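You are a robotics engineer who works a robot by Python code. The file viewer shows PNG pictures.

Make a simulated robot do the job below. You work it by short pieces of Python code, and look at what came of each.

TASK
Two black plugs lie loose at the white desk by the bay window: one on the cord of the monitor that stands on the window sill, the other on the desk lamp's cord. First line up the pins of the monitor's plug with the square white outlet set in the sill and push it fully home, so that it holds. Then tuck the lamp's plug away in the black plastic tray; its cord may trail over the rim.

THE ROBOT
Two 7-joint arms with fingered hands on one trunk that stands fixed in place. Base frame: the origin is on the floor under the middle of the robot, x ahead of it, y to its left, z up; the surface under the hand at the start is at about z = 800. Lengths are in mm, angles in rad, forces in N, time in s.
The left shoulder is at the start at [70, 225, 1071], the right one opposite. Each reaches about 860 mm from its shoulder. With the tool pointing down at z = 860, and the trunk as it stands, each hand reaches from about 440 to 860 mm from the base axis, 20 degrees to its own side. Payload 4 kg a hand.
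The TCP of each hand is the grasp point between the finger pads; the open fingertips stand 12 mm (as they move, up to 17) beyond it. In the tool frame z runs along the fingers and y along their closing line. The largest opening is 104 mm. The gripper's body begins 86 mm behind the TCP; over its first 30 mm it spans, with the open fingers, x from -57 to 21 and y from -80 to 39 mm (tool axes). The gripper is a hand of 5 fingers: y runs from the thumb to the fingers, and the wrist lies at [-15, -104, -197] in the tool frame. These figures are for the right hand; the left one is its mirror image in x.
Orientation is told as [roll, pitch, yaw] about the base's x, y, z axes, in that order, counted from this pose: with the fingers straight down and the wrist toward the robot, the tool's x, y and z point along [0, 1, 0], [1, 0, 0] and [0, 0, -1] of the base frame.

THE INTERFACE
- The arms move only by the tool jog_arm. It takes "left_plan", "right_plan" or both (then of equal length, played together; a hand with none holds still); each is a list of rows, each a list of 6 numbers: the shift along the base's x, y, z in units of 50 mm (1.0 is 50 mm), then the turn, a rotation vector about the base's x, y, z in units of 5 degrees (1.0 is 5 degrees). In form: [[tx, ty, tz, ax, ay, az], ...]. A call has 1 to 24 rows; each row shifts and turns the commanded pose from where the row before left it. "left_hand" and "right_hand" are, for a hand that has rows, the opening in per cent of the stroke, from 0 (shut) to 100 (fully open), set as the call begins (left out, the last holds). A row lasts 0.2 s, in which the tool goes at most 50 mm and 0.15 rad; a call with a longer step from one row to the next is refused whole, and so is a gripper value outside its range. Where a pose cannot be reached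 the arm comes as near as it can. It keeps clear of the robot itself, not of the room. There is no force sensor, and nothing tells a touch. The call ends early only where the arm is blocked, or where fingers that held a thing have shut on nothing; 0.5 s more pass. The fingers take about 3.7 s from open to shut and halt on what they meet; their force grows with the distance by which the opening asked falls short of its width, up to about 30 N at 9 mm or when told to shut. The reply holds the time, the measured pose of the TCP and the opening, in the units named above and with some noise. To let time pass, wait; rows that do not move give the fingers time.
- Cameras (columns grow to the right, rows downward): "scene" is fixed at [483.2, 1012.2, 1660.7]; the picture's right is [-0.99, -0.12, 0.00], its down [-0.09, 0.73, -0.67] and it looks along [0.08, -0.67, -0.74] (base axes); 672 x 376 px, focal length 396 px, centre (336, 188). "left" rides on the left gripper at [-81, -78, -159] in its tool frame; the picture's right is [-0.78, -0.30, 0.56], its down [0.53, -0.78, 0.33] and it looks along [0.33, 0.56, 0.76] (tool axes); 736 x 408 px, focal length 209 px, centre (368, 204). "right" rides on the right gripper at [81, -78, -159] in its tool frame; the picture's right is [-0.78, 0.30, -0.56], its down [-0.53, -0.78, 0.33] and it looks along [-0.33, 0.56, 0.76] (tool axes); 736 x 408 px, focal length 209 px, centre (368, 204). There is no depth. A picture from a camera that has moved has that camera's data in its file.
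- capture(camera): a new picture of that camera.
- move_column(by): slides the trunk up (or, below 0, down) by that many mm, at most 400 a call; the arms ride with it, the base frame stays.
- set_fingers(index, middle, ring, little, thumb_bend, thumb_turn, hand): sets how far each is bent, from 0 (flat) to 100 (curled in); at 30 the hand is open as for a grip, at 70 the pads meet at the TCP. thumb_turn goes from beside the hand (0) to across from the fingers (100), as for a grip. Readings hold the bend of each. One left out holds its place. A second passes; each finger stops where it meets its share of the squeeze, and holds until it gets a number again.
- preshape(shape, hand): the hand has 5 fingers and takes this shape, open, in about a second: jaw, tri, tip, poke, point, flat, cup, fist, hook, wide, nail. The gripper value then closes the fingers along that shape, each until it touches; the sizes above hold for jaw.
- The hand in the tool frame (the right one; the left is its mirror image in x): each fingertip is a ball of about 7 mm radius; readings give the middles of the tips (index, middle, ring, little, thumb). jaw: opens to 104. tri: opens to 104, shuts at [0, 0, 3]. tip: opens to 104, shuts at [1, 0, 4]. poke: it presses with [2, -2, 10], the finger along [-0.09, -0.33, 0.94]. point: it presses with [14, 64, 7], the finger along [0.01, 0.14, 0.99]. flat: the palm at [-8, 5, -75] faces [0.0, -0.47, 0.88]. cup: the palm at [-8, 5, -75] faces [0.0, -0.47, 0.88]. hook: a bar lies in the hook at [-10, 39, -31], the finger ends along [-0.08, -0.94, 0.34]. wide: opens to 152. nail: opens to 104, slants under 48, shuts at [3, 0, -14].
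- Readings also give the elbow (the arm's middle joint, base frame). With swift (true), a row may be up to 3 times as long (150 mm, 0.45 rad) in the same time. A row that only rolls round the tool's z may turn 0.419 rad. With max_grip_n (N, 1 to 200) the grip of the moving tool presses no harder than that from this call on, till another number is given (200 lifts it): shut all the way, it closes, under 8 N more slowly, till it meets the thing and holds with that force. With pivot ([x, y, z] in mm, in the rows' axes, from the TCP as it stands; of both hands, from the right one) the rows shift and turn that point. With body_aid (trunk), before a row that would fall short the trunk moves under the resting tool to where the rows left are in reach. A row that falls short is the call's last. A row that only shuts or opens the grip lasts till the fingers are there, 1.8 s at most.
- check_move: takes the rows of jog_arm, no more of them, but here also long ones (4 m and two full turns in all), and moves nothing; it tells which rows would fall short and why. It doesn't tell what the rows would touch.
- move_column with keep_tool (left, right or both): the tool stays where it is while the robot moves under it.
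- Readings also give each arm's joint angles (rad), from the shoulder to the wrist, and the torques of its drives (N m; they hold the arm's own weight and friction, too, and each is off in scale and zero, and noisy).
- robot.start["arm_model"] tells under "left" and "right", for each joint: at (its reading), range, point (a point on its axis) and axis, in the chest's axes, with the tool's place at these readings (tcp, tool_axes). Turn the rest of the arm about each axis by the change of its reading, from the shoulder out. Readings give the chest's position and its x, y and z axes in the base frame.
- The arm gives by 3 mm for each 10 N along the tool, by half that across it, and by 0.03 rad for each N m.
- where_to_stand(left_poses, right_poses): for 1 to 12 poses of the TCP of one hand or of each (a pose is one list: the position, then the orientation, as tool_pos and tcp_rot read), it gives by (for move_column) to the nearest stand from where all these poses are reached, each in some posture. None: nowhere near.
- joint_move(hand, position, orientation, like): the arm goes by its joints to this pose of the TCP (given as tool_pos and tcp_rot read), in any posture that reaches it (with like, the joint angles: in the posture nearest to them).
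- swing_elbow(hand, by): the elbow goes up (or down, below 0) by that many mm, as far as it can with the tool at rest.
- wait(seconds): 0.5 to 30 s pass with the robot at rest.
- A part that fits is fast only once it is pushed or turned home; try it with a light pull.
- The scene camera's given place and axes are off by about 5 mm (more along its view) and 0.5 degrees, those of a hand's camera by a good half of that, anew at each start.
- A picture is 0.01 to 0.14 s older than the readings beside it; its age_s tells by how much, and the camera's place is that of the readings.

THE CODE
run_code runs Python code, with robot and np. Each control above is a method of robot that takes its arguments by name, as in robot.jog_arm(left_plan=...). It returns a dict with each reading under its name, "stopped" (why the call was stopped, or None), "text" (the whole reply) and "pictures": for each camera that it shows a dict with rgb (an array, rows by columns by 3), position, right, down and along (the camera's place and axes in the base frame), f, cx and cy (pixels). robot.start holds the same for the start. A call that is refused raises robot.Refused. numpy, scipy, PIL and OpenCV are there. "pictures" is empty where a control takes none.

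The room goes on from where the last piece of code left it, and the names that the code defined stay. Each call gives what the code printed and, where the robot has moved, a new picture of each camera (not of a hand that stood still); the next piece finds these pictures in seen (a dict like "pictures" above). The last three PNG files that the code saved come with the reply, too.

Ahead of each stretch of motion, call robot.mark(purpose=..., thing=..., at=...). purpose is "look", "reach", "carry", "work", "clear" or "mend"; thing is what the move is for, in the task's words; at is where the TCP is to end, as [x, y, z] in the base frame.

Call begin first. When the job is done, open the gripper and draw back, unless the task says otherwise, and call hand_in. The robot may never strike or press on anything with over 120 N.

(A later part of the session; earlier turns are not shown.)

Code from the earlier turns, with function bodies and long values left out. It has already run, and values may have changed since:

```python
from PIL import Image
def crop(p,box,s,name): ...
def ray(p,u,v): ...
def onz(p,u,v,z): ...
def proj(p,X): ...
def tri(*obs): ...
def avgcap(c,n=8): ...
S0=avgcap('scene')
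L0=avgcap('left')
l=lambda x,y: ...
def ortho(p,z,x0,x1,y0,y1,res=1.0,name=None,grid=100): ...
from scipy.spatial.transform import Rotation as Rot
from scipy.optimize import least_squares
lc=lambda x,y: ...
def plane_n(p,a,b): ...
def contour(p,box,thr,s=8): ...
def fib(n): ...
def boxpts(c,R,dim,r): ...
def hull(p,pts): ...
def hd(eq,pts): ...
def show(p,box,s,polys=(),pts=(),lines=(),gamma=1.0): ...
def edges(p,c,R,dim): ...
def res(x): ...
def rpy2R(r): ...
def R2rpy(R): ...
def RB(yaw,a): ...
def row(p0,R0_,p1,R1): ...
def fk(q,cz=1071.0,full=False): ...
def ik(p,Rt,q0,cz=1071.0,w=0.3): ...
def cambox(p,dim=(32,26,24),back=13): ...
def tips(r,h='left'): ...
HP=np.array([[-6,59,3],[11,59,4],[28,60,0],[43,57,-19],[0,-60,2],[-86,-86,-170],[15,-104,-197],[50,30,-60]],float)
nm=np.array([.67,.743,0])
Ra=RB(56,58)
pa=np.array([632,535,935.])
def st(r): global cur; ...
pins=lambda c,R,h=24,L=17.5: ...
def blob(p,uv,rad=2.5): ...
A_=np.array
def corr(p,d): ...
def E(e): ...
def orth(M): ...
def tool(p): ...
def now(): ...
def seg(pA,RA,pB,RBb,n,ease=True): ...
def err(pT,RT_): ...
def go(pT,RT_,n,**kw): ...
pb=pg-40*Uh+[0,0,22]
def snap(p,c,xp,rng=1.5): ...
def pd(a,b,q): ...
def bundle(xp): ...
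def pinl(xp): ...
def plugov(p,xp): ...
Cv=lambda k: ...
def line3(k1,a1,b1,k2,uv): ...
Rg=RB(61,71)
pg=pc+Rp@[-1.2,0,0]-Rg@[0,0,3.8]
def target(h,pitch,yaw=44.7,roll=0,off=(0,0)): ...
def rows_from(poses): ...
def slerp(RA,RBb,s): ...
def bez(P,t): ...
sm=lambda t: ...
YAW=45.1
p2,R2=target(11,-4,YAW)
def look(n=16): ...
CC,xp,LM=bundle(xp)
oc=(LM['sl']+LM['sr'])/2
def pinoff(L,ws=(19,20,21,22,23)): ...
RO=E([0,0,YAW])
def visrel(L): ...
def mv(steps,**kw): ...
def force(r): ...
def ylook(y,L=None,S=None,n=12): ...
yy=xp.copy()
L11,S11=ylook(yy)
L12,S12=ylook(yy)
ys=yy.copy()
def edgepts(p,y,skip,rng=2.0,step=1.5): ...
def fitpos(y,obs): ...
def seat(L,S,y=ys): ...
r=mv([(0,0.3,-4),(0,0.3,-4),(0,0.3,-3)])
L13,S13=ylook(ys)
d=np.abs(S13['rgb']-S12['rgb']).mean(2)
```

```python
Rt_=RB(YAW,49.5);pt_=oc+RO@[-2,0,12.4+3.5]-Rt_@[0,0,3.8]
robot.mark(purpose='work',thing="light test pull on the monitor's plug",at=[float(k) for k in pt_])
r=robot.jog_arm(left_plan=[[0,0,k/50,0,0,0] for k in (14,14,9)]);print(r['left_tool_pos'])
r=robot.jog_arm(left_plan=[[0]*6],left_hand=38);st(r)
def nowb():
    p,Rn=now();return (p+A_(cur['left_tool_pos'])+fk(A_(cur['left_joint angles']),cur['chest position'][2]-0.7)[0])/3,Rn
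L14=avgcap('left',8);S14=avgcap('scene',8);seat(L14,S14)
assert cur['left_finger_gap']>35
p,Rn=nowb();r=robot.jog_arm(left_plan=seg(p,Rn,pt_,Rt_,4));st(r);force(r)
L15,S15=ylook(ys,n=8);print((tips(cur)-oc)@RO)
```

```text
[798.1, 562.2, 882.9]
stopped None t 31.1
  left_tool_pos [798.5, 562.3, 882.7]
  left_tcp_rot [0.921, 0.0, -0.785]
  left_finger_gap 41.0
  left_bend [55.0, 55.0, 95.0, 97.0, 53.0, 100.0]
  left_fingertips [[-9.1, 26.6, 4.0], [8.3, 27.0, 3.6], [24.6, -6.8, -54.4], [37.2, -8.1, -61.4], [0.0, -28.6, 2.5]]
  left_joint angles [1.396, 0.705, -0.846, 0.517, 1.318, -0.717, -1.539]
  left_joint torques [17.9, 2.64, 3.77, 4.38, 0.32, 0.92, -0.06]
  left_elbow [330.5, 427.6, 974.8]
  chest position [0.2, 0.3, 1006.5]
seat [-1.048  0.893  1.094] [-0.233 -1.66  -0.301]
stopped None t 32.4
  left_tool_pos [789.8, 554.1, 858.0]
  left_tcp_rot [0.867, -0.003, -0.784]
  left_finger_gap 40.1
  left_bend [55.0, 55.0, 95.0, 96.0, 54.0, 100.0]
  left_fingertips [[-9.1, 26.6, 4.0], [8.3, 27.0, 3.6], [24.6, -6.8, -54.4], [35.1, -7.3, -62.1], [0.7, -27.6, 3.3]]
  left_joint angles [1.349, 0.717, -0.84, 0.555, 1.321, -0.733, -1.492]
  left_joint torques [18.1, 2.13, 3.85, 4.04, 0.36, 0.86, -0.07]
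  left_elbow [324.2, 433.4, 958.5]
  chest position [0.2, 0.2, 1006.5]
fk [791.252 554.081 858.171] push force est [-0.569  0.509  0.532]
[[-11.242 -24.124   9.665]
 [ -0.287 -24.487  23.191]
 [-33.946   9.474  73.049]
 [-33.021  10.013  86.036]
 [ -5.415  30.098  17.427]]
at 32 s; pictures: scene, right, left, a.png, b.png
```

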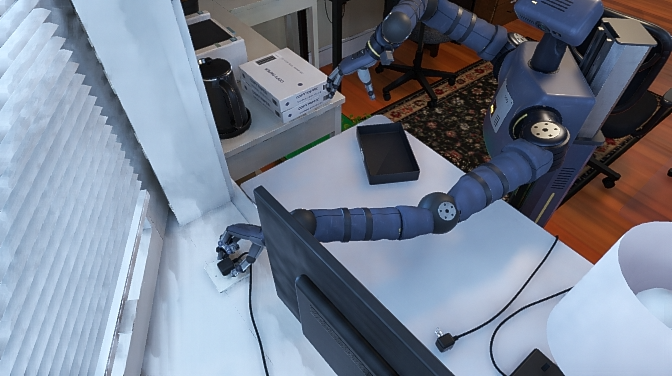

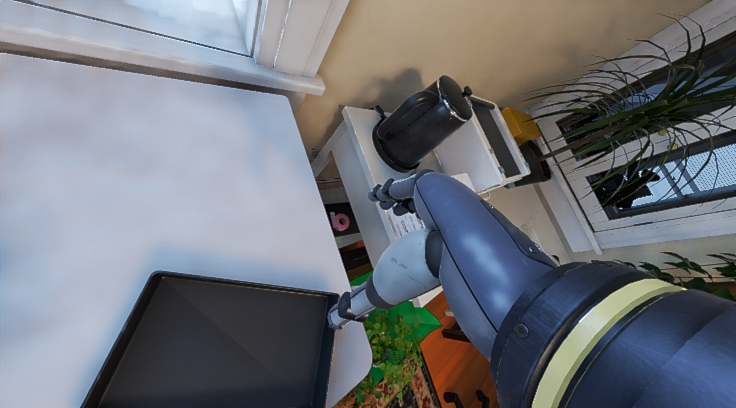

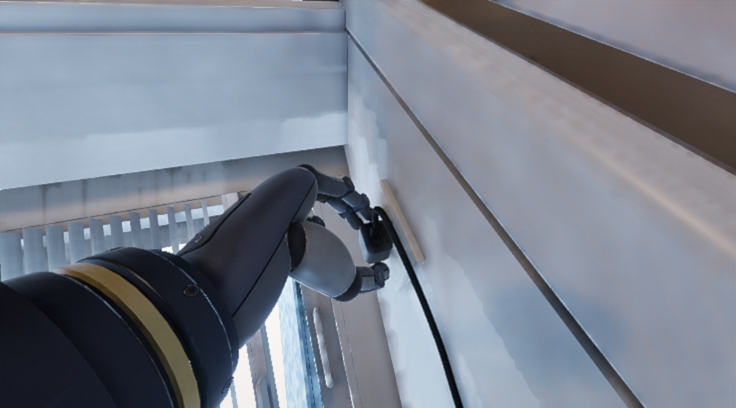

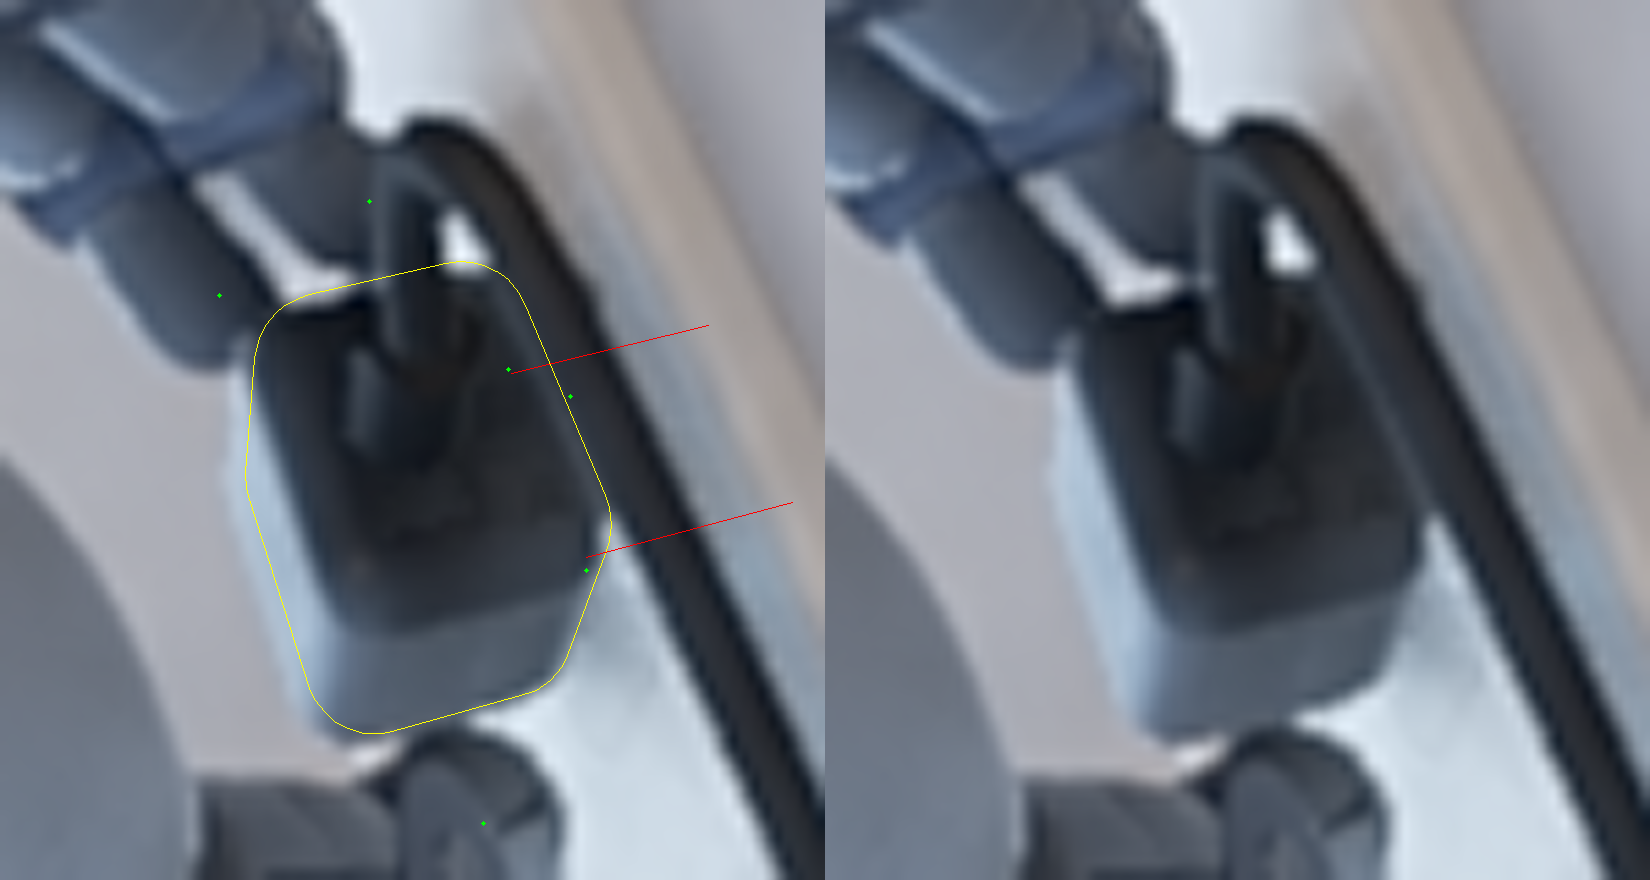

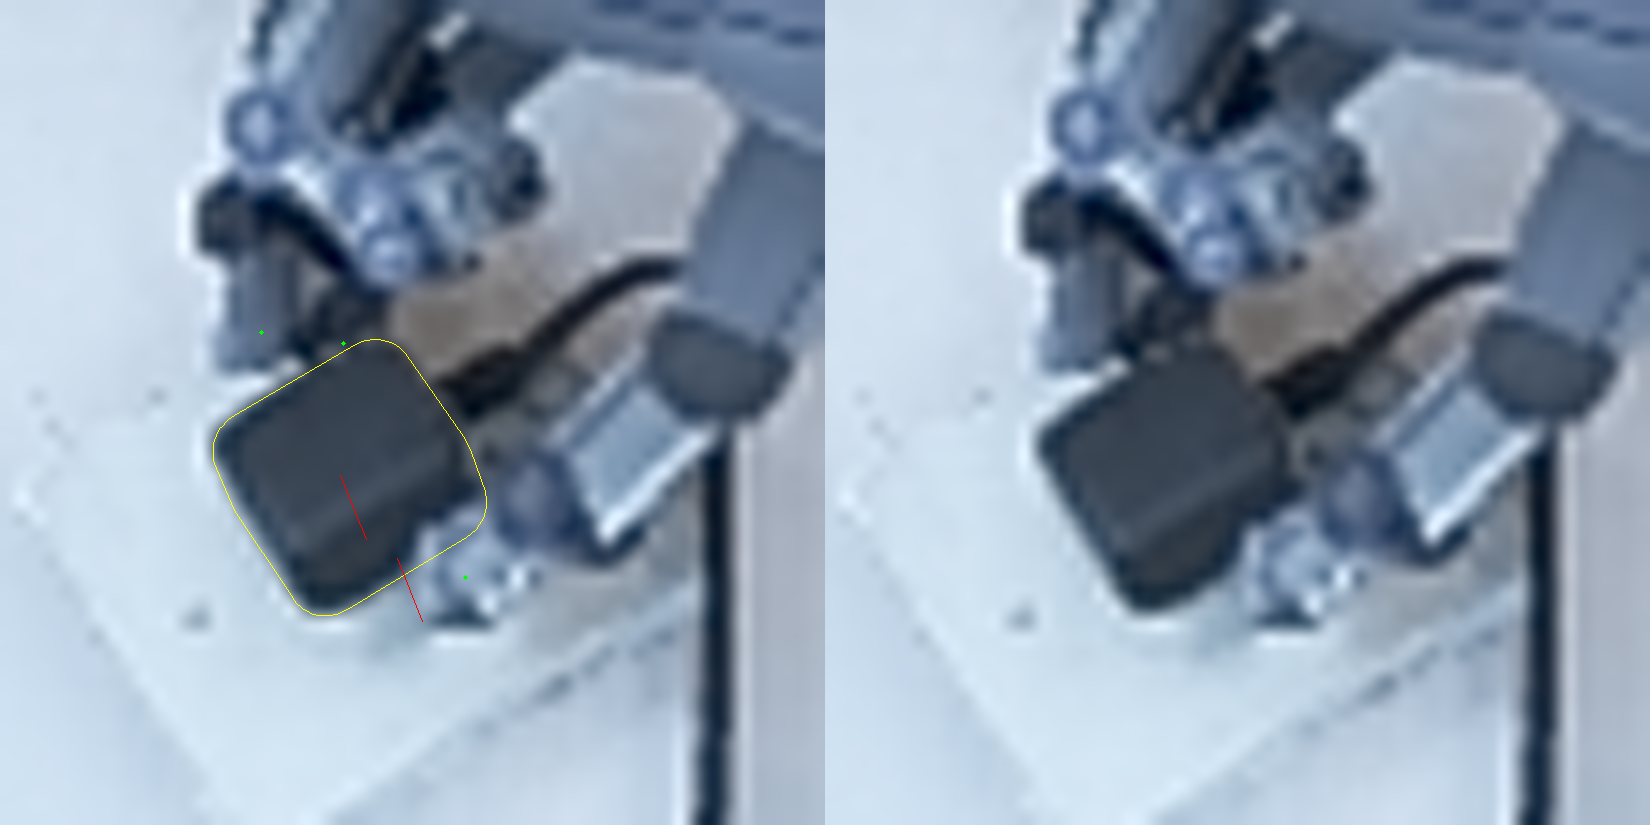

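```python
r=mv([(2,-1,0),(0,0,0),(0,0,0),(0,0,0)],left_hand=0,max_grip_n=15);TQ0=A_(r['left_joint torques']);force(r)
S16=avgcap('scene',12);L16=avgcap('left',8)
r=mv([(0,0,2.2),(0,0,2.3)]);force(r)
L17,S17=ylook(ys);seat(L16,S16);seat(L17,S17)
for S in (S11,S14,S16,S17):print(np.abs(S['rgb']-S13['rgb']).mean(2)[270:278,219:227].max().round(1))
```

```text
stopped None t 34.4
  left_tool_pos [793.9, 555.3, 858.0]
  left_tcp_rot [0.865, -0.002, -0.786]
  left_finger_gap 28.6
  left_bend [59.0, 59.0, 100.0, 100.0, 59.0, 100.0]
  left_fingertips [[-9.3, 21.2, 3.6], [9.8, 20.7, 3.5], [24.1, -6.0, -64.1], [35.5, -7.1, -69.1], [-0.2, -21.0, 1.7]]
  left_joint angles [1.365, 0.7, -0.834, 0.515, 1.33, -0.735, -1.524]
  left_joint torques [17.94, 4.42, 4.01, 4.13, 0.01, 0.96, -0.01]
  left_elbow [327.9, 425.7, 966.8]
  chest position [1.4, -1.2, 1006.0]
fk [793.609 555.032 859.624] push force est [0. 0. 0.]
stopped None t 35.1
  left_tool_pos [794.5, 555.5, 859.4]
  left_tcp_rot [0.863, 0.002, -0.786]
  left_finger_gap 27.4
  left_bend [59.0, 59.0, 100.0, 100.0, 59.0, 100.0]
  left_fingertips [[-9.3, 21.2, 3.6], [8.1, 20.9, 3.6], [25.2, -4.0, -66.4], [37.0, -4.6, -71.4], [0.1, -21.1, 3.0]]
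  left_joint angles [1.368, 0.702, -0.836, 0.518, 1.325, -0.74, -1.517]
  left_joint torques [21.48, 4.67, 4.59, 5.27, 0.09, 1.67, -0.11]
  left_elbow [329.2, 427.9, 966.2]
  chest position [1.9, 0.9, 1004.9]
fk [792.902 555.578 861.224] push force est [ 0.111 -0.048  4.601]
seat [-0.668  1.024  0.896] [ 0.607  6.232 -2.571]
seat [-0.456  1.352  0.845] [-0.103  5.272 -1.941]
147.1
100.8
16.9
17.0
at 35 s; pictures: scene, left, a.png, b.png
```

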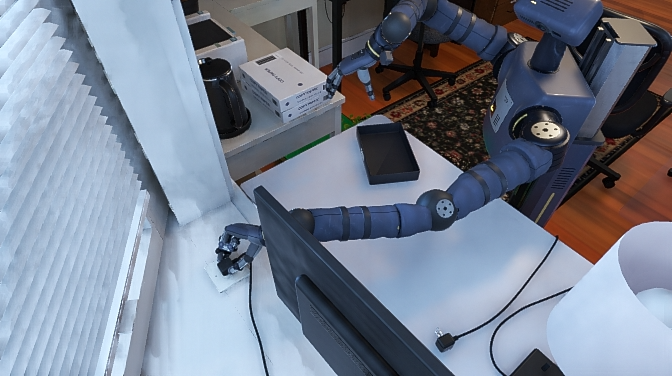

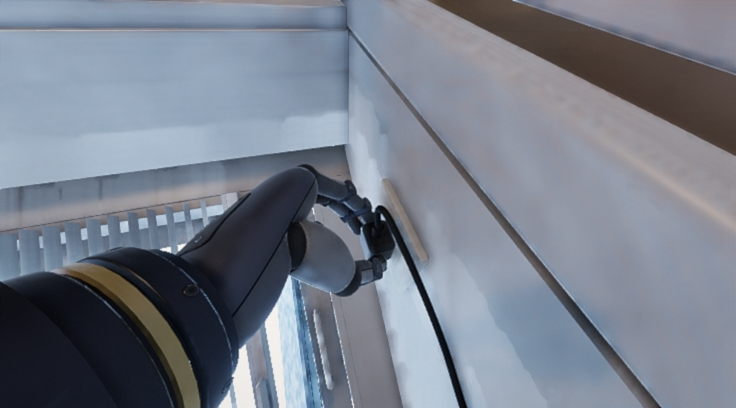

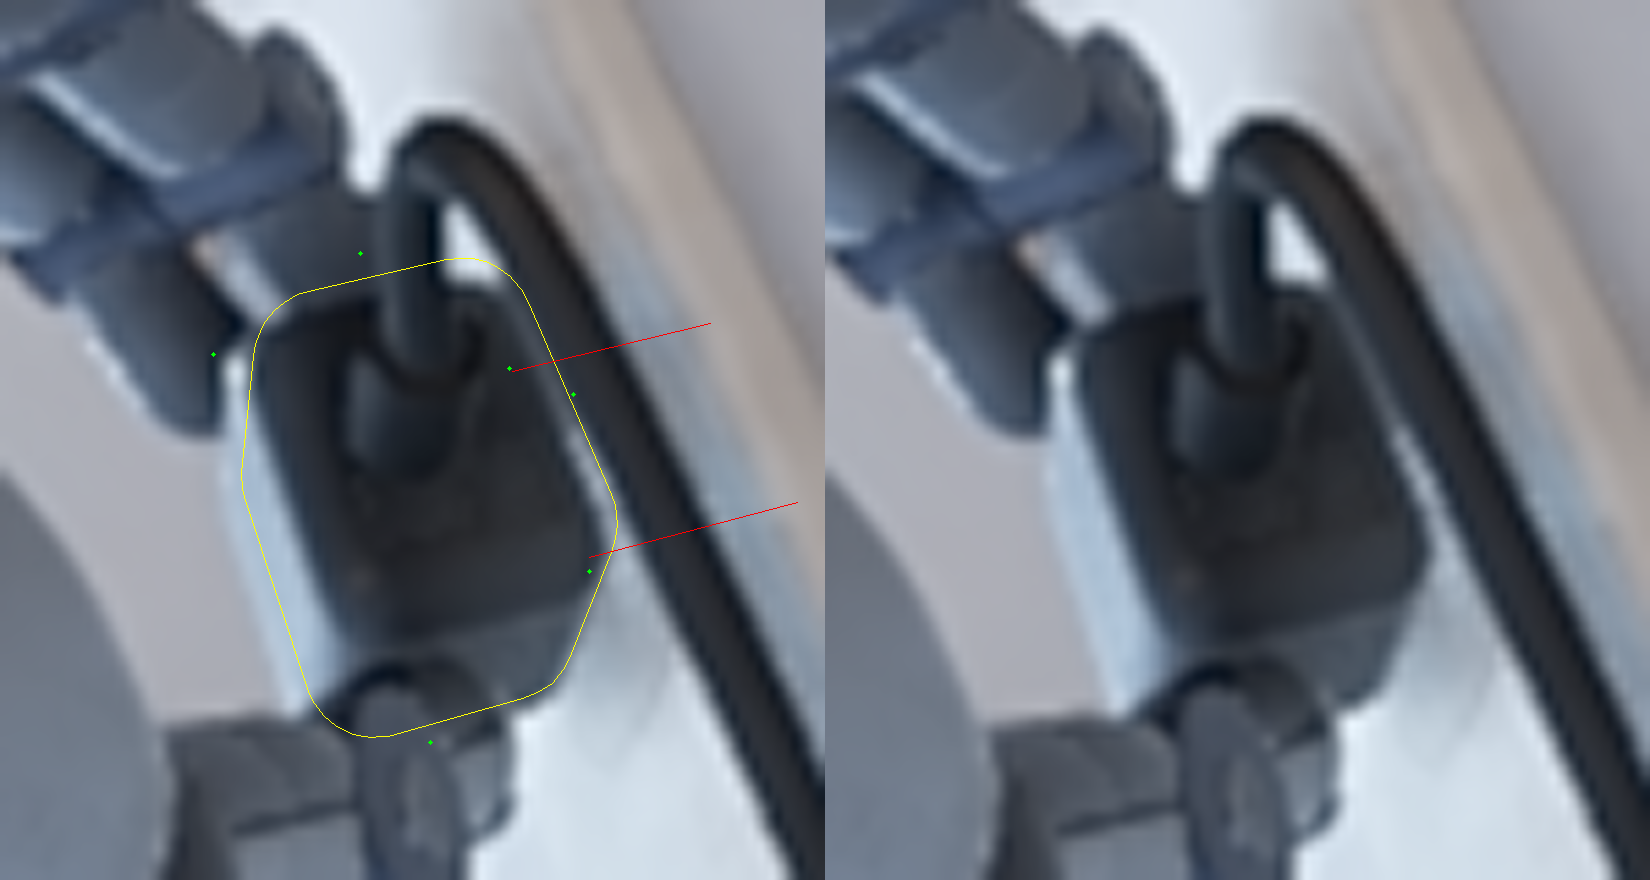

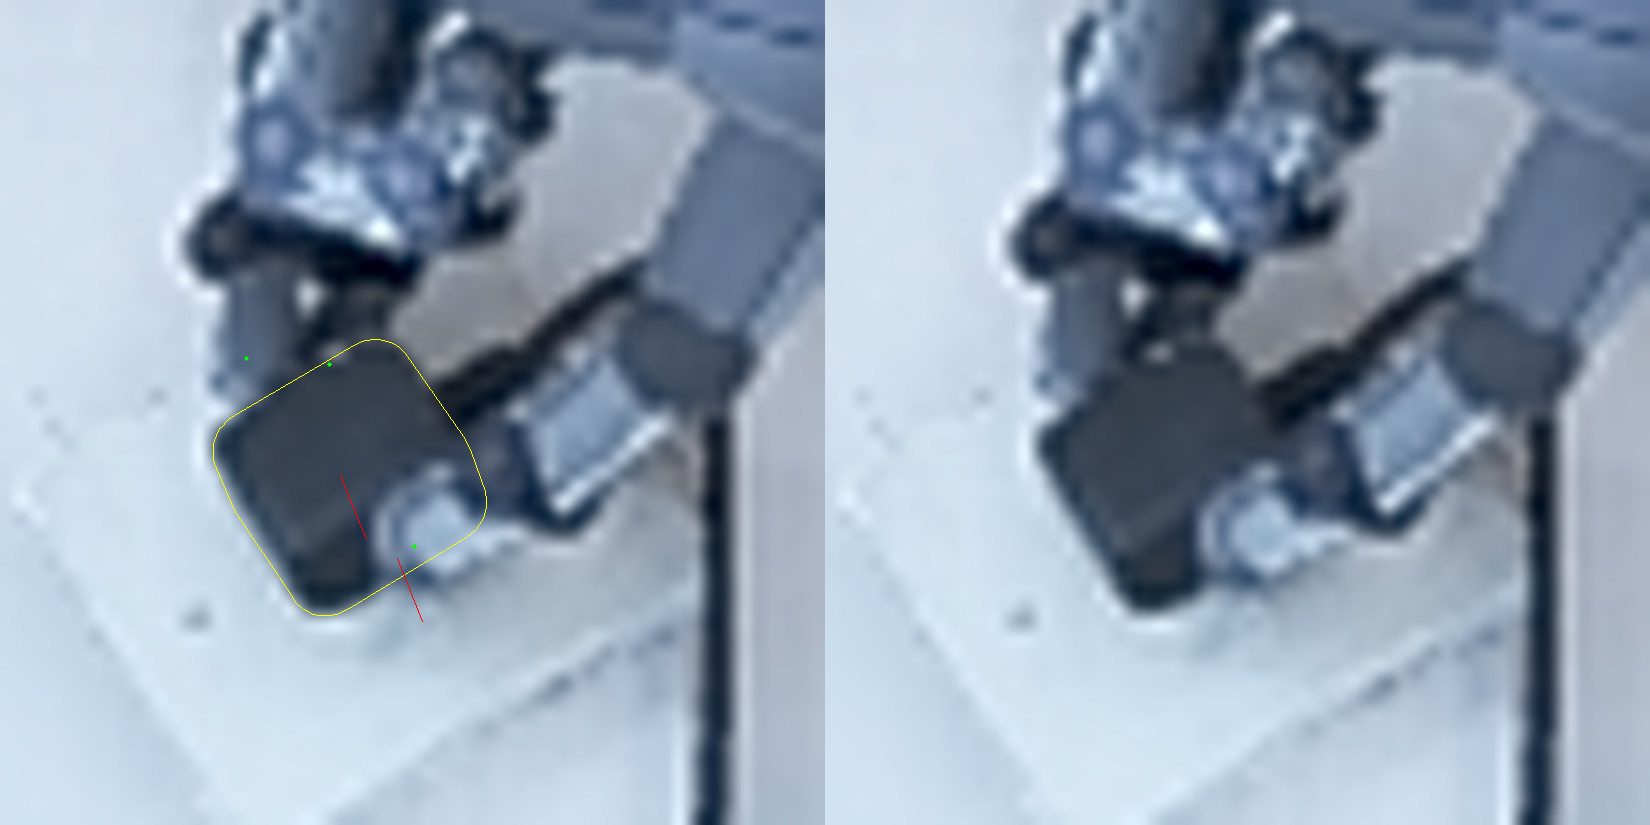

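```python
print('pull diff',np.abs(S17['rgb']-S16['rgb']).mean(2)[270:278,219:227].max().round(1))
Sc=corr(S0,CC[0]);DZ=807.
def lampy(x,z=None):
    a=np.radians(x[2]);U=A_([np.cos(a),np.sin(a),0]);W=A_([-np.sin(a),np.cos(a),0]);Rm=np.stack([U,np.cross(W,U),W],1)
    y=xp.copy();y[:3]=[x[0],x[1],DZ+15.2 if z is None else z];y[3:6]=Rot.from_matrix(Rm).as_euler('xyz',degrees=True);return y
c0=onz(Sc,420+402/16,315+445/16,DZ+15.2);xl=A_([c0[0],c0[1],30.])
for it in range(2):
    c=edgepts(Sc,lampy(xl),lambda c:np.zeros(len(c),bool),1.5,.7)
    def f(x):y=lampy(x);return hd(hull(Sc,boxpts(y[:3],E(y[3:6]),y[6:9],y[9]))[1],c)/.4
    xl=least_squares(f,xl,loss='cauchy').x
print(xl)
Image.fromarray(show(Sc,(420,315,480,365),16,gamma=.6,**plugov(Sc,lampy(xl)))).save('a.png')
th=np.linspace(0,2*np.pi,80);circ=lambda x,y,r,z:np.stack([x+r*np.cos(th),y+r*np.sin(th),0*th+z],1)
Image.fromarray(show(Sc,(500,200,672,376),5,[proj(Sc,circ(110,742,115,1130)),proj(Sc,circ(110,742,85,1265))],gamma=1)).save('b.png')
def simjog(q,poses,cz):
    out=[];q=A_(q,float)
    for (pA,RA),(pB,RB_) in zip(poses[:-1],poses[1:]):
        for s in np.linspace(0,1,7)[1:]:
            pt=pA+(pB-pA)*s;Rt=slerp(RA,RB_,s)
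            for it in range(2):
                p,Ro,pts,ax=fk(q,cz,True);J=np.r_[np.cross(ax,(p-pts)/1000).T,ax.T*.3]
                e=np.r_[(pt-p)/1000,.3*Rot.from_matrix(Rt@orth(Ro).T).as_rotvec()];q=q+J.T@np.linalg.solve(J@J.T+1e-5*np.eye(6),e)
        out.append(q.copy())
    return out
print('test',simjog([0.979,1.077,-0.845,1.155,0.426,-0.478,-0.508],[(pg,Rg),(p2,R2)],1006)[-1],simjog([1.052,1.292,-0.796,1.693,0.782,-0.918,-0.487],[(pa,Ra),(pb,Rg)],1006)[-1])
def segdist(a,b,P):
    t=np.clip((P-a)@(b-a)/((b-a)@(b-a)),0,1);return np.linalg.norm(P-a-t[:,None]*(b-a),axis=1).min()
SH=np.r_[circ(110,742,118,1125),circ(110,742,100,1200)]
def report(qs,cz):
    for q in qs:
        p,Ro,pts,_=fk(q,cz,True);H=HP@Ro.T+p;rel=H-[638,648,0];along=rel@[-.743,.67,0];dm=np.hypot(np.minimum(along,0),rel@nm).min()
        print(p.round(),'el',pts[3].round(),'wr',pts[5].round(),'mon',round(dm),'shade',round(min(segdist(pts[3],pts[5],SH),segdist(pts[1],pts[3],SH))-52),q.round(2))
Rl=rpy2R(np.radians([0,6,xl[2]]));pl=A_([xl[0],xl[1],DZ+15.2+8.5])-Rl@[0,0,3.8]
print(A_([[0,22,4],[0,-22,4]])@Rl.T+pl)
p,Rn=nowb();pp=pl+[12,-20,55]
poses=[(bez([p,p+[-5,-5,90],A_([620,400,950.]),A_([360,560,930.]),pp],s),slerp(Rn,Rl,sm(s))) for s in [0.5*t+0.5*sm(t) for t in np.linspace(0,1,23)]]
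report(simjog(cur['left_joint angles'],poses,1006),1006)
rows=rows_from(poses);print(np.linalg.norm(A_(rows)[:,:3],axis=1).max(),np.linalg.norm(A_(rows)[:,3:],axis=1).max(),robot.check_move(left_plan=rows)['text'])
```

```text
pull diff 1.9
[296.779 662.158  31.226]
test [ 1.486  0.666 -0.952  0.395  1.435 -0.8   -1.562] [ 0.945  1.147 -0.825  1.381  0.362 -0.634 -0.387]
[[315.471 673.49  828.201]
 [278.051 650.804 832.801]]
[793. 555. 868.] el [329. 427. 970.] wr [ 620.  529. 1008.] mon 120 shade 255 [ 1.38  0.7  -0.84  0.52  1.32 -0.75 -1.5 ]
[790. 552. 878.] el [324. 433. 971.] wr [ 617.  526. 1018.] mon 122 shade 249 [ 1.38  0.73 -0.86  0.58  1.29 -0.77 -1.43]
[784. 548. 888.] el [317. 441. 971.] wr [ 612.  520. 1030.] mon 118 shade 239 [ 1.38  0.76 -0.87  0.67  1.25 -0.79 -1.32]
[774. 542. 899.] el [308. 452. 971.] wr [ 604.  511. 1041.] mon 113 shade 227 [ 1.37  0.8  -0.89  0.78  1.2  -0.82 -1.18]
[761. 534. 908.] el [296. 463. 971.] wr [ 593.  501. 1053.] mon 108 shade 214 [ 1.36  0.85 -0.91  0.9   1.13 -0.86 -1.01]
[742. 525. 916.] el [283. 475. 971.] wr [ 579.  488. 1065.] mon 104 shade 201 [ 1.35  0.91 -0.92  1.03  1.07 -0.92 -0.82]
[720. 517. 923.] el [268. 487. 971.] wr [ 561.  476. 1076.] mon 104 shade 186 [ 1.34  0.96 -0.91  1.17  1.01 -0.99 -0.62]
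[692. 509. 929.] el [252. 498. 972.] wr [ 539.  464. 1086.] mon 112 shade 172 [ 1.32  1.02 -0.91  1.3   0.97 -1.07 -0.43]
[661. 504. 933.] el [234. 510. 974.] wr [ 515.  456. 1096.] mon 128 shade 158 [ 1.3   1.09 -0.89  1.43  0.95 -1.17 -0.25]
[626. 502. 935.] el [214. 521. 977.] wr [ 488.  451. 1104.] mon 137 shade 142 [ 1.29  1.16 -0.87  1.55  0.95 -1.26 -0.08]
[589. 503. 935.] el [189. 532. 982.] wr [ 460.  450. 1111.] mon 120 shade 126 [ 1.26  1.24 -0.85  1.66  0.98 -1.33  0.08]
[550. 508. 934.] el [160. 542. 989.] wr [ 430.  456. 1116.] mon 111 shade 109 [ 1.24  1.34 -0.83  1.75  1.04 -1.39  0.22]
[511. 516. 932.] el [126. 550. 999.] wr [ 400.  466. 1120.] mon 117 shade 91 [ 1.21  1.45 -0.82  1.82  1.11 -1.41  0.34]
[474. 528. 929.] el [  89.  555. 1013.] wr [ 371.  481. 1122.] mon 131 shade 73 [ 1.19  1.57 -0.82  1.87  1.2  -1.4   0.43]
[439. 543. 925.] el [  51.  554. 1028.] wr [ 342.  499. 1122.] mon 142 shade 60 [ 1.18  1.69 -0.85  1.91  1.29 -1.37  0.49]
[407. 559. 920.] el [  17.  549. 1042.] wr [ 316.  519. 1120.] mon 151 shade 50 [ 1.18  1.81 -0.89  1.92  1.37 -1.32  0.52]
[379. 576. 915.] el [ -11.  542. 1051.] wr [ 293.  539. 1117.] mon 157 shade 43 [ 1.19  1.9  -0.95  1.92  1.44 -1.28  0.51]
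[356. 593. 909.] el [ -31.  535. 1057.] wr [ 273.  559. 1114.] mon 160 shade 34 [ 1.2   1.97 -1.    1.9   1.49 -1.25  0.48]
[338. 609. 904.] el [ -46.  530. 1060.] wr [ 257.  576. 1110.] mon 161 shade 24 [ 1.22  2.02 -1.04  1.87  1.53 -1.22  0.45]
[325. 622. 898.] el [ -56.  526. 1061.] wr [ 245.  591. 1105.] mon 160 shade 15 [ 1.23  2.05 -1.08  1.85  1.56 -1.2   0.41]
[315. 634. 894.] el [ -62.  523. 1061.] wr [ 236.  603. 1101.] mon 158 shade 8 [ 1.24  2.07 -1.11  1.82  1.57 -1.18  0.37]
[309. 642. 889.] el [ -65.  522. 1061.] wr [ 230.  612. 1097.] mon 156 shade 3 [ 1.24  2.08 -1.14  1.8   1.59 -1.16  0.34]
0.7941043942198992 1.5456863235095117 every row is in reach
left fingertips at the last pose, as now bent (base frame): [[332.0, 644.0, 886.0], [323.0, 658.0, 886.0], [300.0, 663.0, 958.0], [293.0, 673.0, 963.0], [292.0, 630.0, 891.0]]
at 35 s; pictures: scene, a.png, b.png
```

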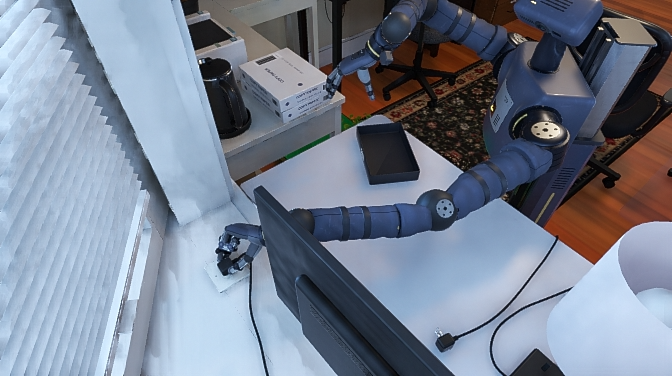

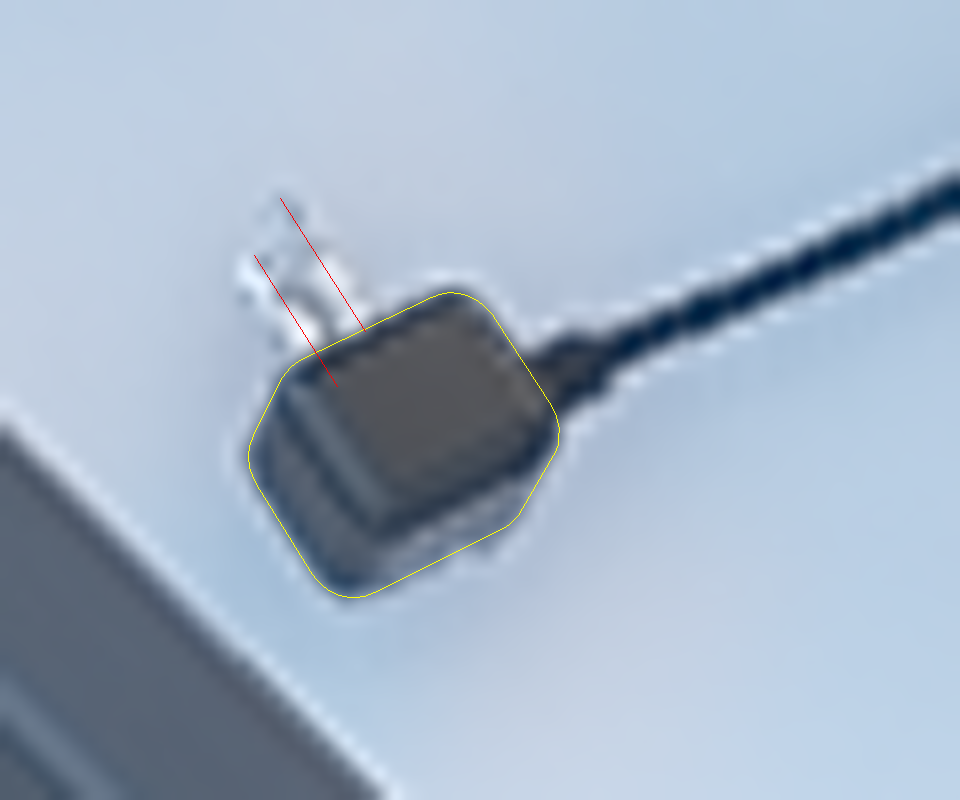

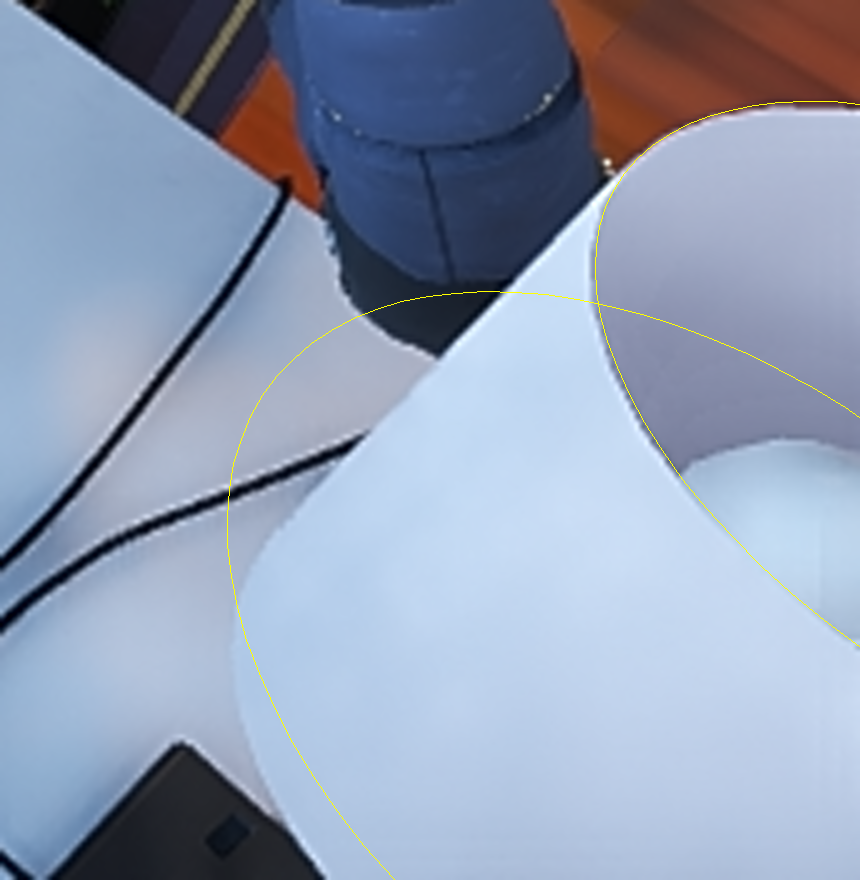

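```python
topc=A_([(850,109),(800,107),(750,110),(700,122),(660,142),(620,178),(598,215),(591,260),(595,315),(612,370),(640,425),(680,482),(730,538),(790,595),(850,645)])/5+[500,200]
botc=A_([(262,550),(245,585),(235,625),(232,665),(237,710),(250,755),(272,800),(298,840),(325,877)])/5+[500,200]
for zt in (1200,1230,1260,1290):
    def f(x):
        a=A_([onz(Sc,u,v,zt)[:2] for u,v in topc]);b=A_([onz(Sc,u,v,x[3])[:2] for u,v in botc])
        return np.r_[np.linalg.norm(a-x[:2],axis=1)-x[2],np.linalg.norm(b-x[:2],axis=1)-x[4]]
    r=least_squares(f,[110,742,85,1100,100]);print(zt,r.x,np.abs(r.fun).max())
Lc=corr(L0,CC[1])
print([onz(Sc,*(A_(k)/5+[500,200]),828).round() for k in ((180,742),(50,878),(282,822))],[onz(Lc,*lc(*k),828).round() for k in ((868,968),(960,1042))])
for roll,pit in ((0,6),(15,4),(25,4),(35,4)):
    Rl=rpy2R(np.radians([roll,pit,xl[2]]));pl=A_([xl[0],xl[1],DZ+15.2+8])-Rl@[0,0,3.8];pp=pl+[12,-25,42]
    poses=[(bez([p,p+[-5,-5,90],A_([620,400,950.]),A_([380,540,900.]),pp],s),slerp(Rn,Rl,sm(s))) for s in [0.5*t+0.5*sm(t) for t in np.linspace(0,1,19)]]+[(pl,Rl)]
    print(roll);report(simjog(cur['left_joint angles'],poses,1006)[-7::2],1006)
```

```text
1200 [ 51.272 698.593  96.956 964.674 100.234] 0.7774318236829032
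1230 [  79.797  718.798   90.568 1010.18    93.629] 0.7262067941407366
1260 [ 108.323  739.002   84.179 1055.686   87.025] 0.6749817607744433
1290 [ 136.849  759.206   77.791 1101.191   80.421] 0.6237567515386786
[array([113., 653., 828.]), array([175., 714., 828.]), array([ 79., 681., 828.])] [array([197., 730., 828.]), array([152., 681., 828.])]
0
[419. 547. 903.] el [  26.  551. 1040.] wr [ 327.  506. 1103.] mon 152 shade 57 [ 1.14  1.78 -0.9   1.95  1.33 -1.29  0.57]
[356. 589. 889.] el [ -34.  533. 1062.] wr [ 274.  555. 1095.] mon 163 shade 40 [ 1.16  1.99 -1.03  1.93  1.48 -1.17  0.53]
[319. 625. 879.] el [ -62.  522. 1068.] wr [ 240.  594. 1086.] mon 162 shade 19 [ 1.19  2.08 -1.13  1.86  1.56 -1.11  0.41]
[297. 662. 834.] el [ -70.  519. 1063.] wr [ 218.  632. 1041.] mon 149 shade 30 [ 1.22  2.1  -1.31  1.78  1.59 -0.97  0.29]
15
[419. 547. 903.] el [  52.  554. 1028.] wr [ 342.  464. 1096.] mon 155 shade 69 [ 1.15  1.69 -0.89  2.03  1.1  -1.47  0.59]
[357. 588. 889.] el [ -15.  541. 1056.] wr [ 293.  508. 1088.] mon 166 shade 60 [ 1.15  1.92 -1.    2.04  1.21 -1.34  0.6 ]
[320. 624. 879.] el [ -49.  527. 1066.] wr [ 261.  545. 1080.] mon 164 shade 49 [ 1.17  2.04 -1.09  2.    1.27 -1.23  0.53]
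[298. 661. 834.] el [ -64.  521. 1068.] wr [ 239.  583. 1035.] mon 151 shade 49 [ 1.18  2.09 -1.28  1.93  1.24 -1.03  0.47]
25
[419. 547. 903.] el [  75.  555. 1018.] wr [ 354.  438. 1087.] mon 157 shade 77 [ 1.15  1.62 -0.9   2.06  0.96 -1.61  0.56]
[357. 588. 889.] el [   6.  547. 1047.] wr [ 308.  480. 1079.] mon 167 shade 67 [ 1.14  1.85 -0.98  2.09  1.06 -1.48  0.61]
[320. 623. 879.] el [ -33.  534. 1062.] wr [ 277.  516. 1071.] mon 166 shade 62 [ 1.15  1.98 -1.08  2.06  1.1  -1.35  0.57]
[298. 661. 834.] el [ -51.  526. 1068.] wr [ 256.  554. 1026.] mon 153 shade 63 [ 1.14  2.05 -1.26  2.    1.04 -1.14  0.56]
35
[419. 547. 903.] el [  96.  554. 1008.] wr [ 365.  413. 1074.] mon 158 shade 85 [ 1.15  1.55 -0.92  2.09  0.82 -1.73  0.51]
[357. 588. 889.] el [  29.  551. 1038.] wr [ 322.  453. 1064.] mon 168 shade 71 [ 1.12  1.78 -0.99  2.13  0.91 -1.62  0.59]
[320. 623. 879.] el [ -13.  541. 1057.] wr [ 293.  489. 1056.] mon 167 shade 70 [ 1.12  1.92 -1.07  2.12  0.94 -1.48  0.59]
[298. 660. 833.] el [ -34.  533. 1066.] wr [ 271.  526. 1010.] mon 153 shade 72 [ 1.1   2.   -1.25  2.07  0.87 -1.26  0.62]
at 35 s; pictures: none, as the robot has not moved
```

```python
SH=np.vstack([circ(100,733,90,z) for z in (1040,1070,1100,1130,1160)])
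def lampgrasp(xl,z=DZ+15.2):
    Rl=rpy2R(np.radians([25,7,xl[2]+2]));a=np.radians(xl[2])
    return A_([xl[0],xl[1],z+8.2])-1.0*A_([-np.sin(a),np.cos(a),0])-Rl@[0,0,3.6],Rl
pl,Rl=lampgrasp(xl);pp=pl+[10,-20,42]
robot.mark(purpose='clear',thing="the monitor's plug",at=[786.,550.,890.])
r=robot.jog_arm(left_plan=[[0]*6],left_hand=43);st(r)
assert r['left_finger_gap']>38
p,Rn=nowb()
poses=[(bez([p,p+[-5,-5,100],A_([620,400,950.]),A_([380,540,900.]),pp],s),slerp(Rn,Rl,sm(s))) for s in [0.5*t+0.5*sm(t) for t in np.linspace(0,1,21)]]
rows=rows_from(poses);print(np.linalg.norm(A_(rows)[:,:3],axis=1).max(),np.linalg.norm(A_(rows)[:,3:],axis=1).max())
report(simjog(cur['left_joint angles'],poses,1006)[1::2],1006)
t=robot.check_move(left_plan=rows)['text'];print(t);assert 'every row' in t
robot.mark(purpose='reach',thing="the lamp's plug",at=[float(k) for k in pl])
r=robot.jog_arm(left_plan=rows,left_hand=54);st(r);err(pp,Rl)
L18=avgcap('left',12);S18=avgcap('scene',12)
Lc=corr(L18,CC[1]);Sc=corr(S18,CC[0]);y=lampy(xl);T=tips(cur)[[0,1,4]]
Image.fromarray(show(Lc,(335,170,455,300),8,pts=proj(Lc,T),gamma=.6,**plugov(Lc,y))).save('a.png')
Image.fromarray(show(Sc,(400,285,490,365),11,pts=proj(Sc,T),gamma=.6,**plugov(Sc,y))).save('b.png')
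Image.fromarray(show(Sc,(203,235,258,290),14,gamma=.7,**plugov(Sc,ys))).save('c.png')
```

```text
stopped None t 37.3
  left_tool_pos [793.6, 554.0, 861.6]
  left_tcp_rot [0.867, -0.001, -0.785]
  left_finger_gap 43.9
  left_bend [53.0, 52.0, 95.0, 96.0, 52.0, 100.0]
  left_fingertips [[-9.5, 29.2, 4.2], [7.3, 29.7, 4.5], [24.8, -6.6, -56.8], [37.2, -8.1, -61.8], [-0.5, -29.2, 3.5]]
  left_joint angles [1.368, 0.702, -0.838, 0.524, 1.321, -0.738, -1.508]
  left_joint torques [17.37, 2.09, 4.11, 4.73, 0.33, 1.06, 0.04]
  left_elbow [328.3, 425.9, 967.1]
  chest position [0.3, -0.4, 1006.5]
0.8551536012958131 1.5464895200374331
[789. 550. 885.] el [322. 436. 972.] wr [ 616.  522. 1025.] mon 122 shade 237 [ 1.39  0.74 -0.87  0.62  1.27 -0.78 -1.39]
[770. 537. 908.] el [303. 457. 972.] wr [ 600.  500. 1050.] mon 112 shade 209 [ 1.37  0.83 -0.92  0.85  1.13 -0.84 -1.08]
[730. 518. 926.] el [276. 481. 972.] wr [ 570.  465. 1072.] mon 106 shade 176 [ 1.35  0.93 -0.94  1.15  0.94 -0.97 -0.66]
[670. 501. 933.] el [248. 501. 974.] wr [ 527.  427. 1088.] mon 127 shade 145 [ 1.33  1.04 -0.94  1.44  0.8  -1.2  -0.27]
[594. 497. 930.] el [215. 520. 977.] wr [ 477.  403. 1097.] mon 134 shade 112 [ 1.29  1.16 -0.92  1.69  0.76 -1.46  0.06]
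[511. 510. 920.] el [168. 540. 986.] wr [ 425.  406. 1098.] mon 126 shade 75 [ 1.25  1.31 -0.9   1.88  0.83 -1.65  0.33]
[434. 540. 907.] el [ 102.  554. 1007.] wr [ 375.  433. 1094.] mon 151 shade 43 [ 1.19  1.53 -0.89  2.    0.95 -1.69  0.51]
[372. 578. 893.] el [  36.  552. 1034.] wr [ 331.  473. 1086.] mon 163 shade 49 [ 1.16  1.75 -0.95  2.04  1.06 -1.59  0.59]
[331. 614. 882.] el [  -9.  543. 1052.] wr [ 299.  510. 1078.] mon 164 shade 59 [ 1.16  1.9  -1.03  2.02  1.11 -1.47  0.57]
[308. 640. 876.] el [ -32.  535. 1060.] wr [ 279.  537. 1072.] mon 160 shade 55 [ 1.17  1.98 -1.09  1.99  1.13 -1.38  0.52]
every row is in reach
left fingertips at the last pose, as now bent (base frame): [[336.0, 651.0, 865.0], [329.0, 665.0, 872.0], [310.0, 640.0, 938.0], [306.0, 647.0, 948.0], [283.0, 625.0, 877.0]]
stopped None t 41.6
  left_tool_pos [308.7, 642.4, 877.6]
  left_tcp_rot [0.432, 0.12, 0.578]
  left_finger_gap 54.0
  left_bend [48.0, 48.0, 95.0, 96.0, 51.0, 100.0]
  left_fingertips [[-9.8, 35.4, 4.8], [9.0, 34.3, 2.8], [25.2, -7.4, -54.9], [37.2, -8.1, -61.8], [0.0, -35.3, 3.3]]
  left_joint angles [1.206, 1.97, -1.112, 1.99, 1.127, -1.4, 0.504]
  left_joint torques [1.68, 5.05, 7.91, -0.88, -0.66, 0.26, -0.07]
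  left_elbow [-35.1, 537.7, 1053.9]
  chest position [0.1, -0.1, 1006.6]
at [309.595 641.029 878.071] err [1.132 0.781 2.433] [-0.156 -0.214 -0.039]
at 42 s; pictures: scene, left, a.png, b.png, c.png
```

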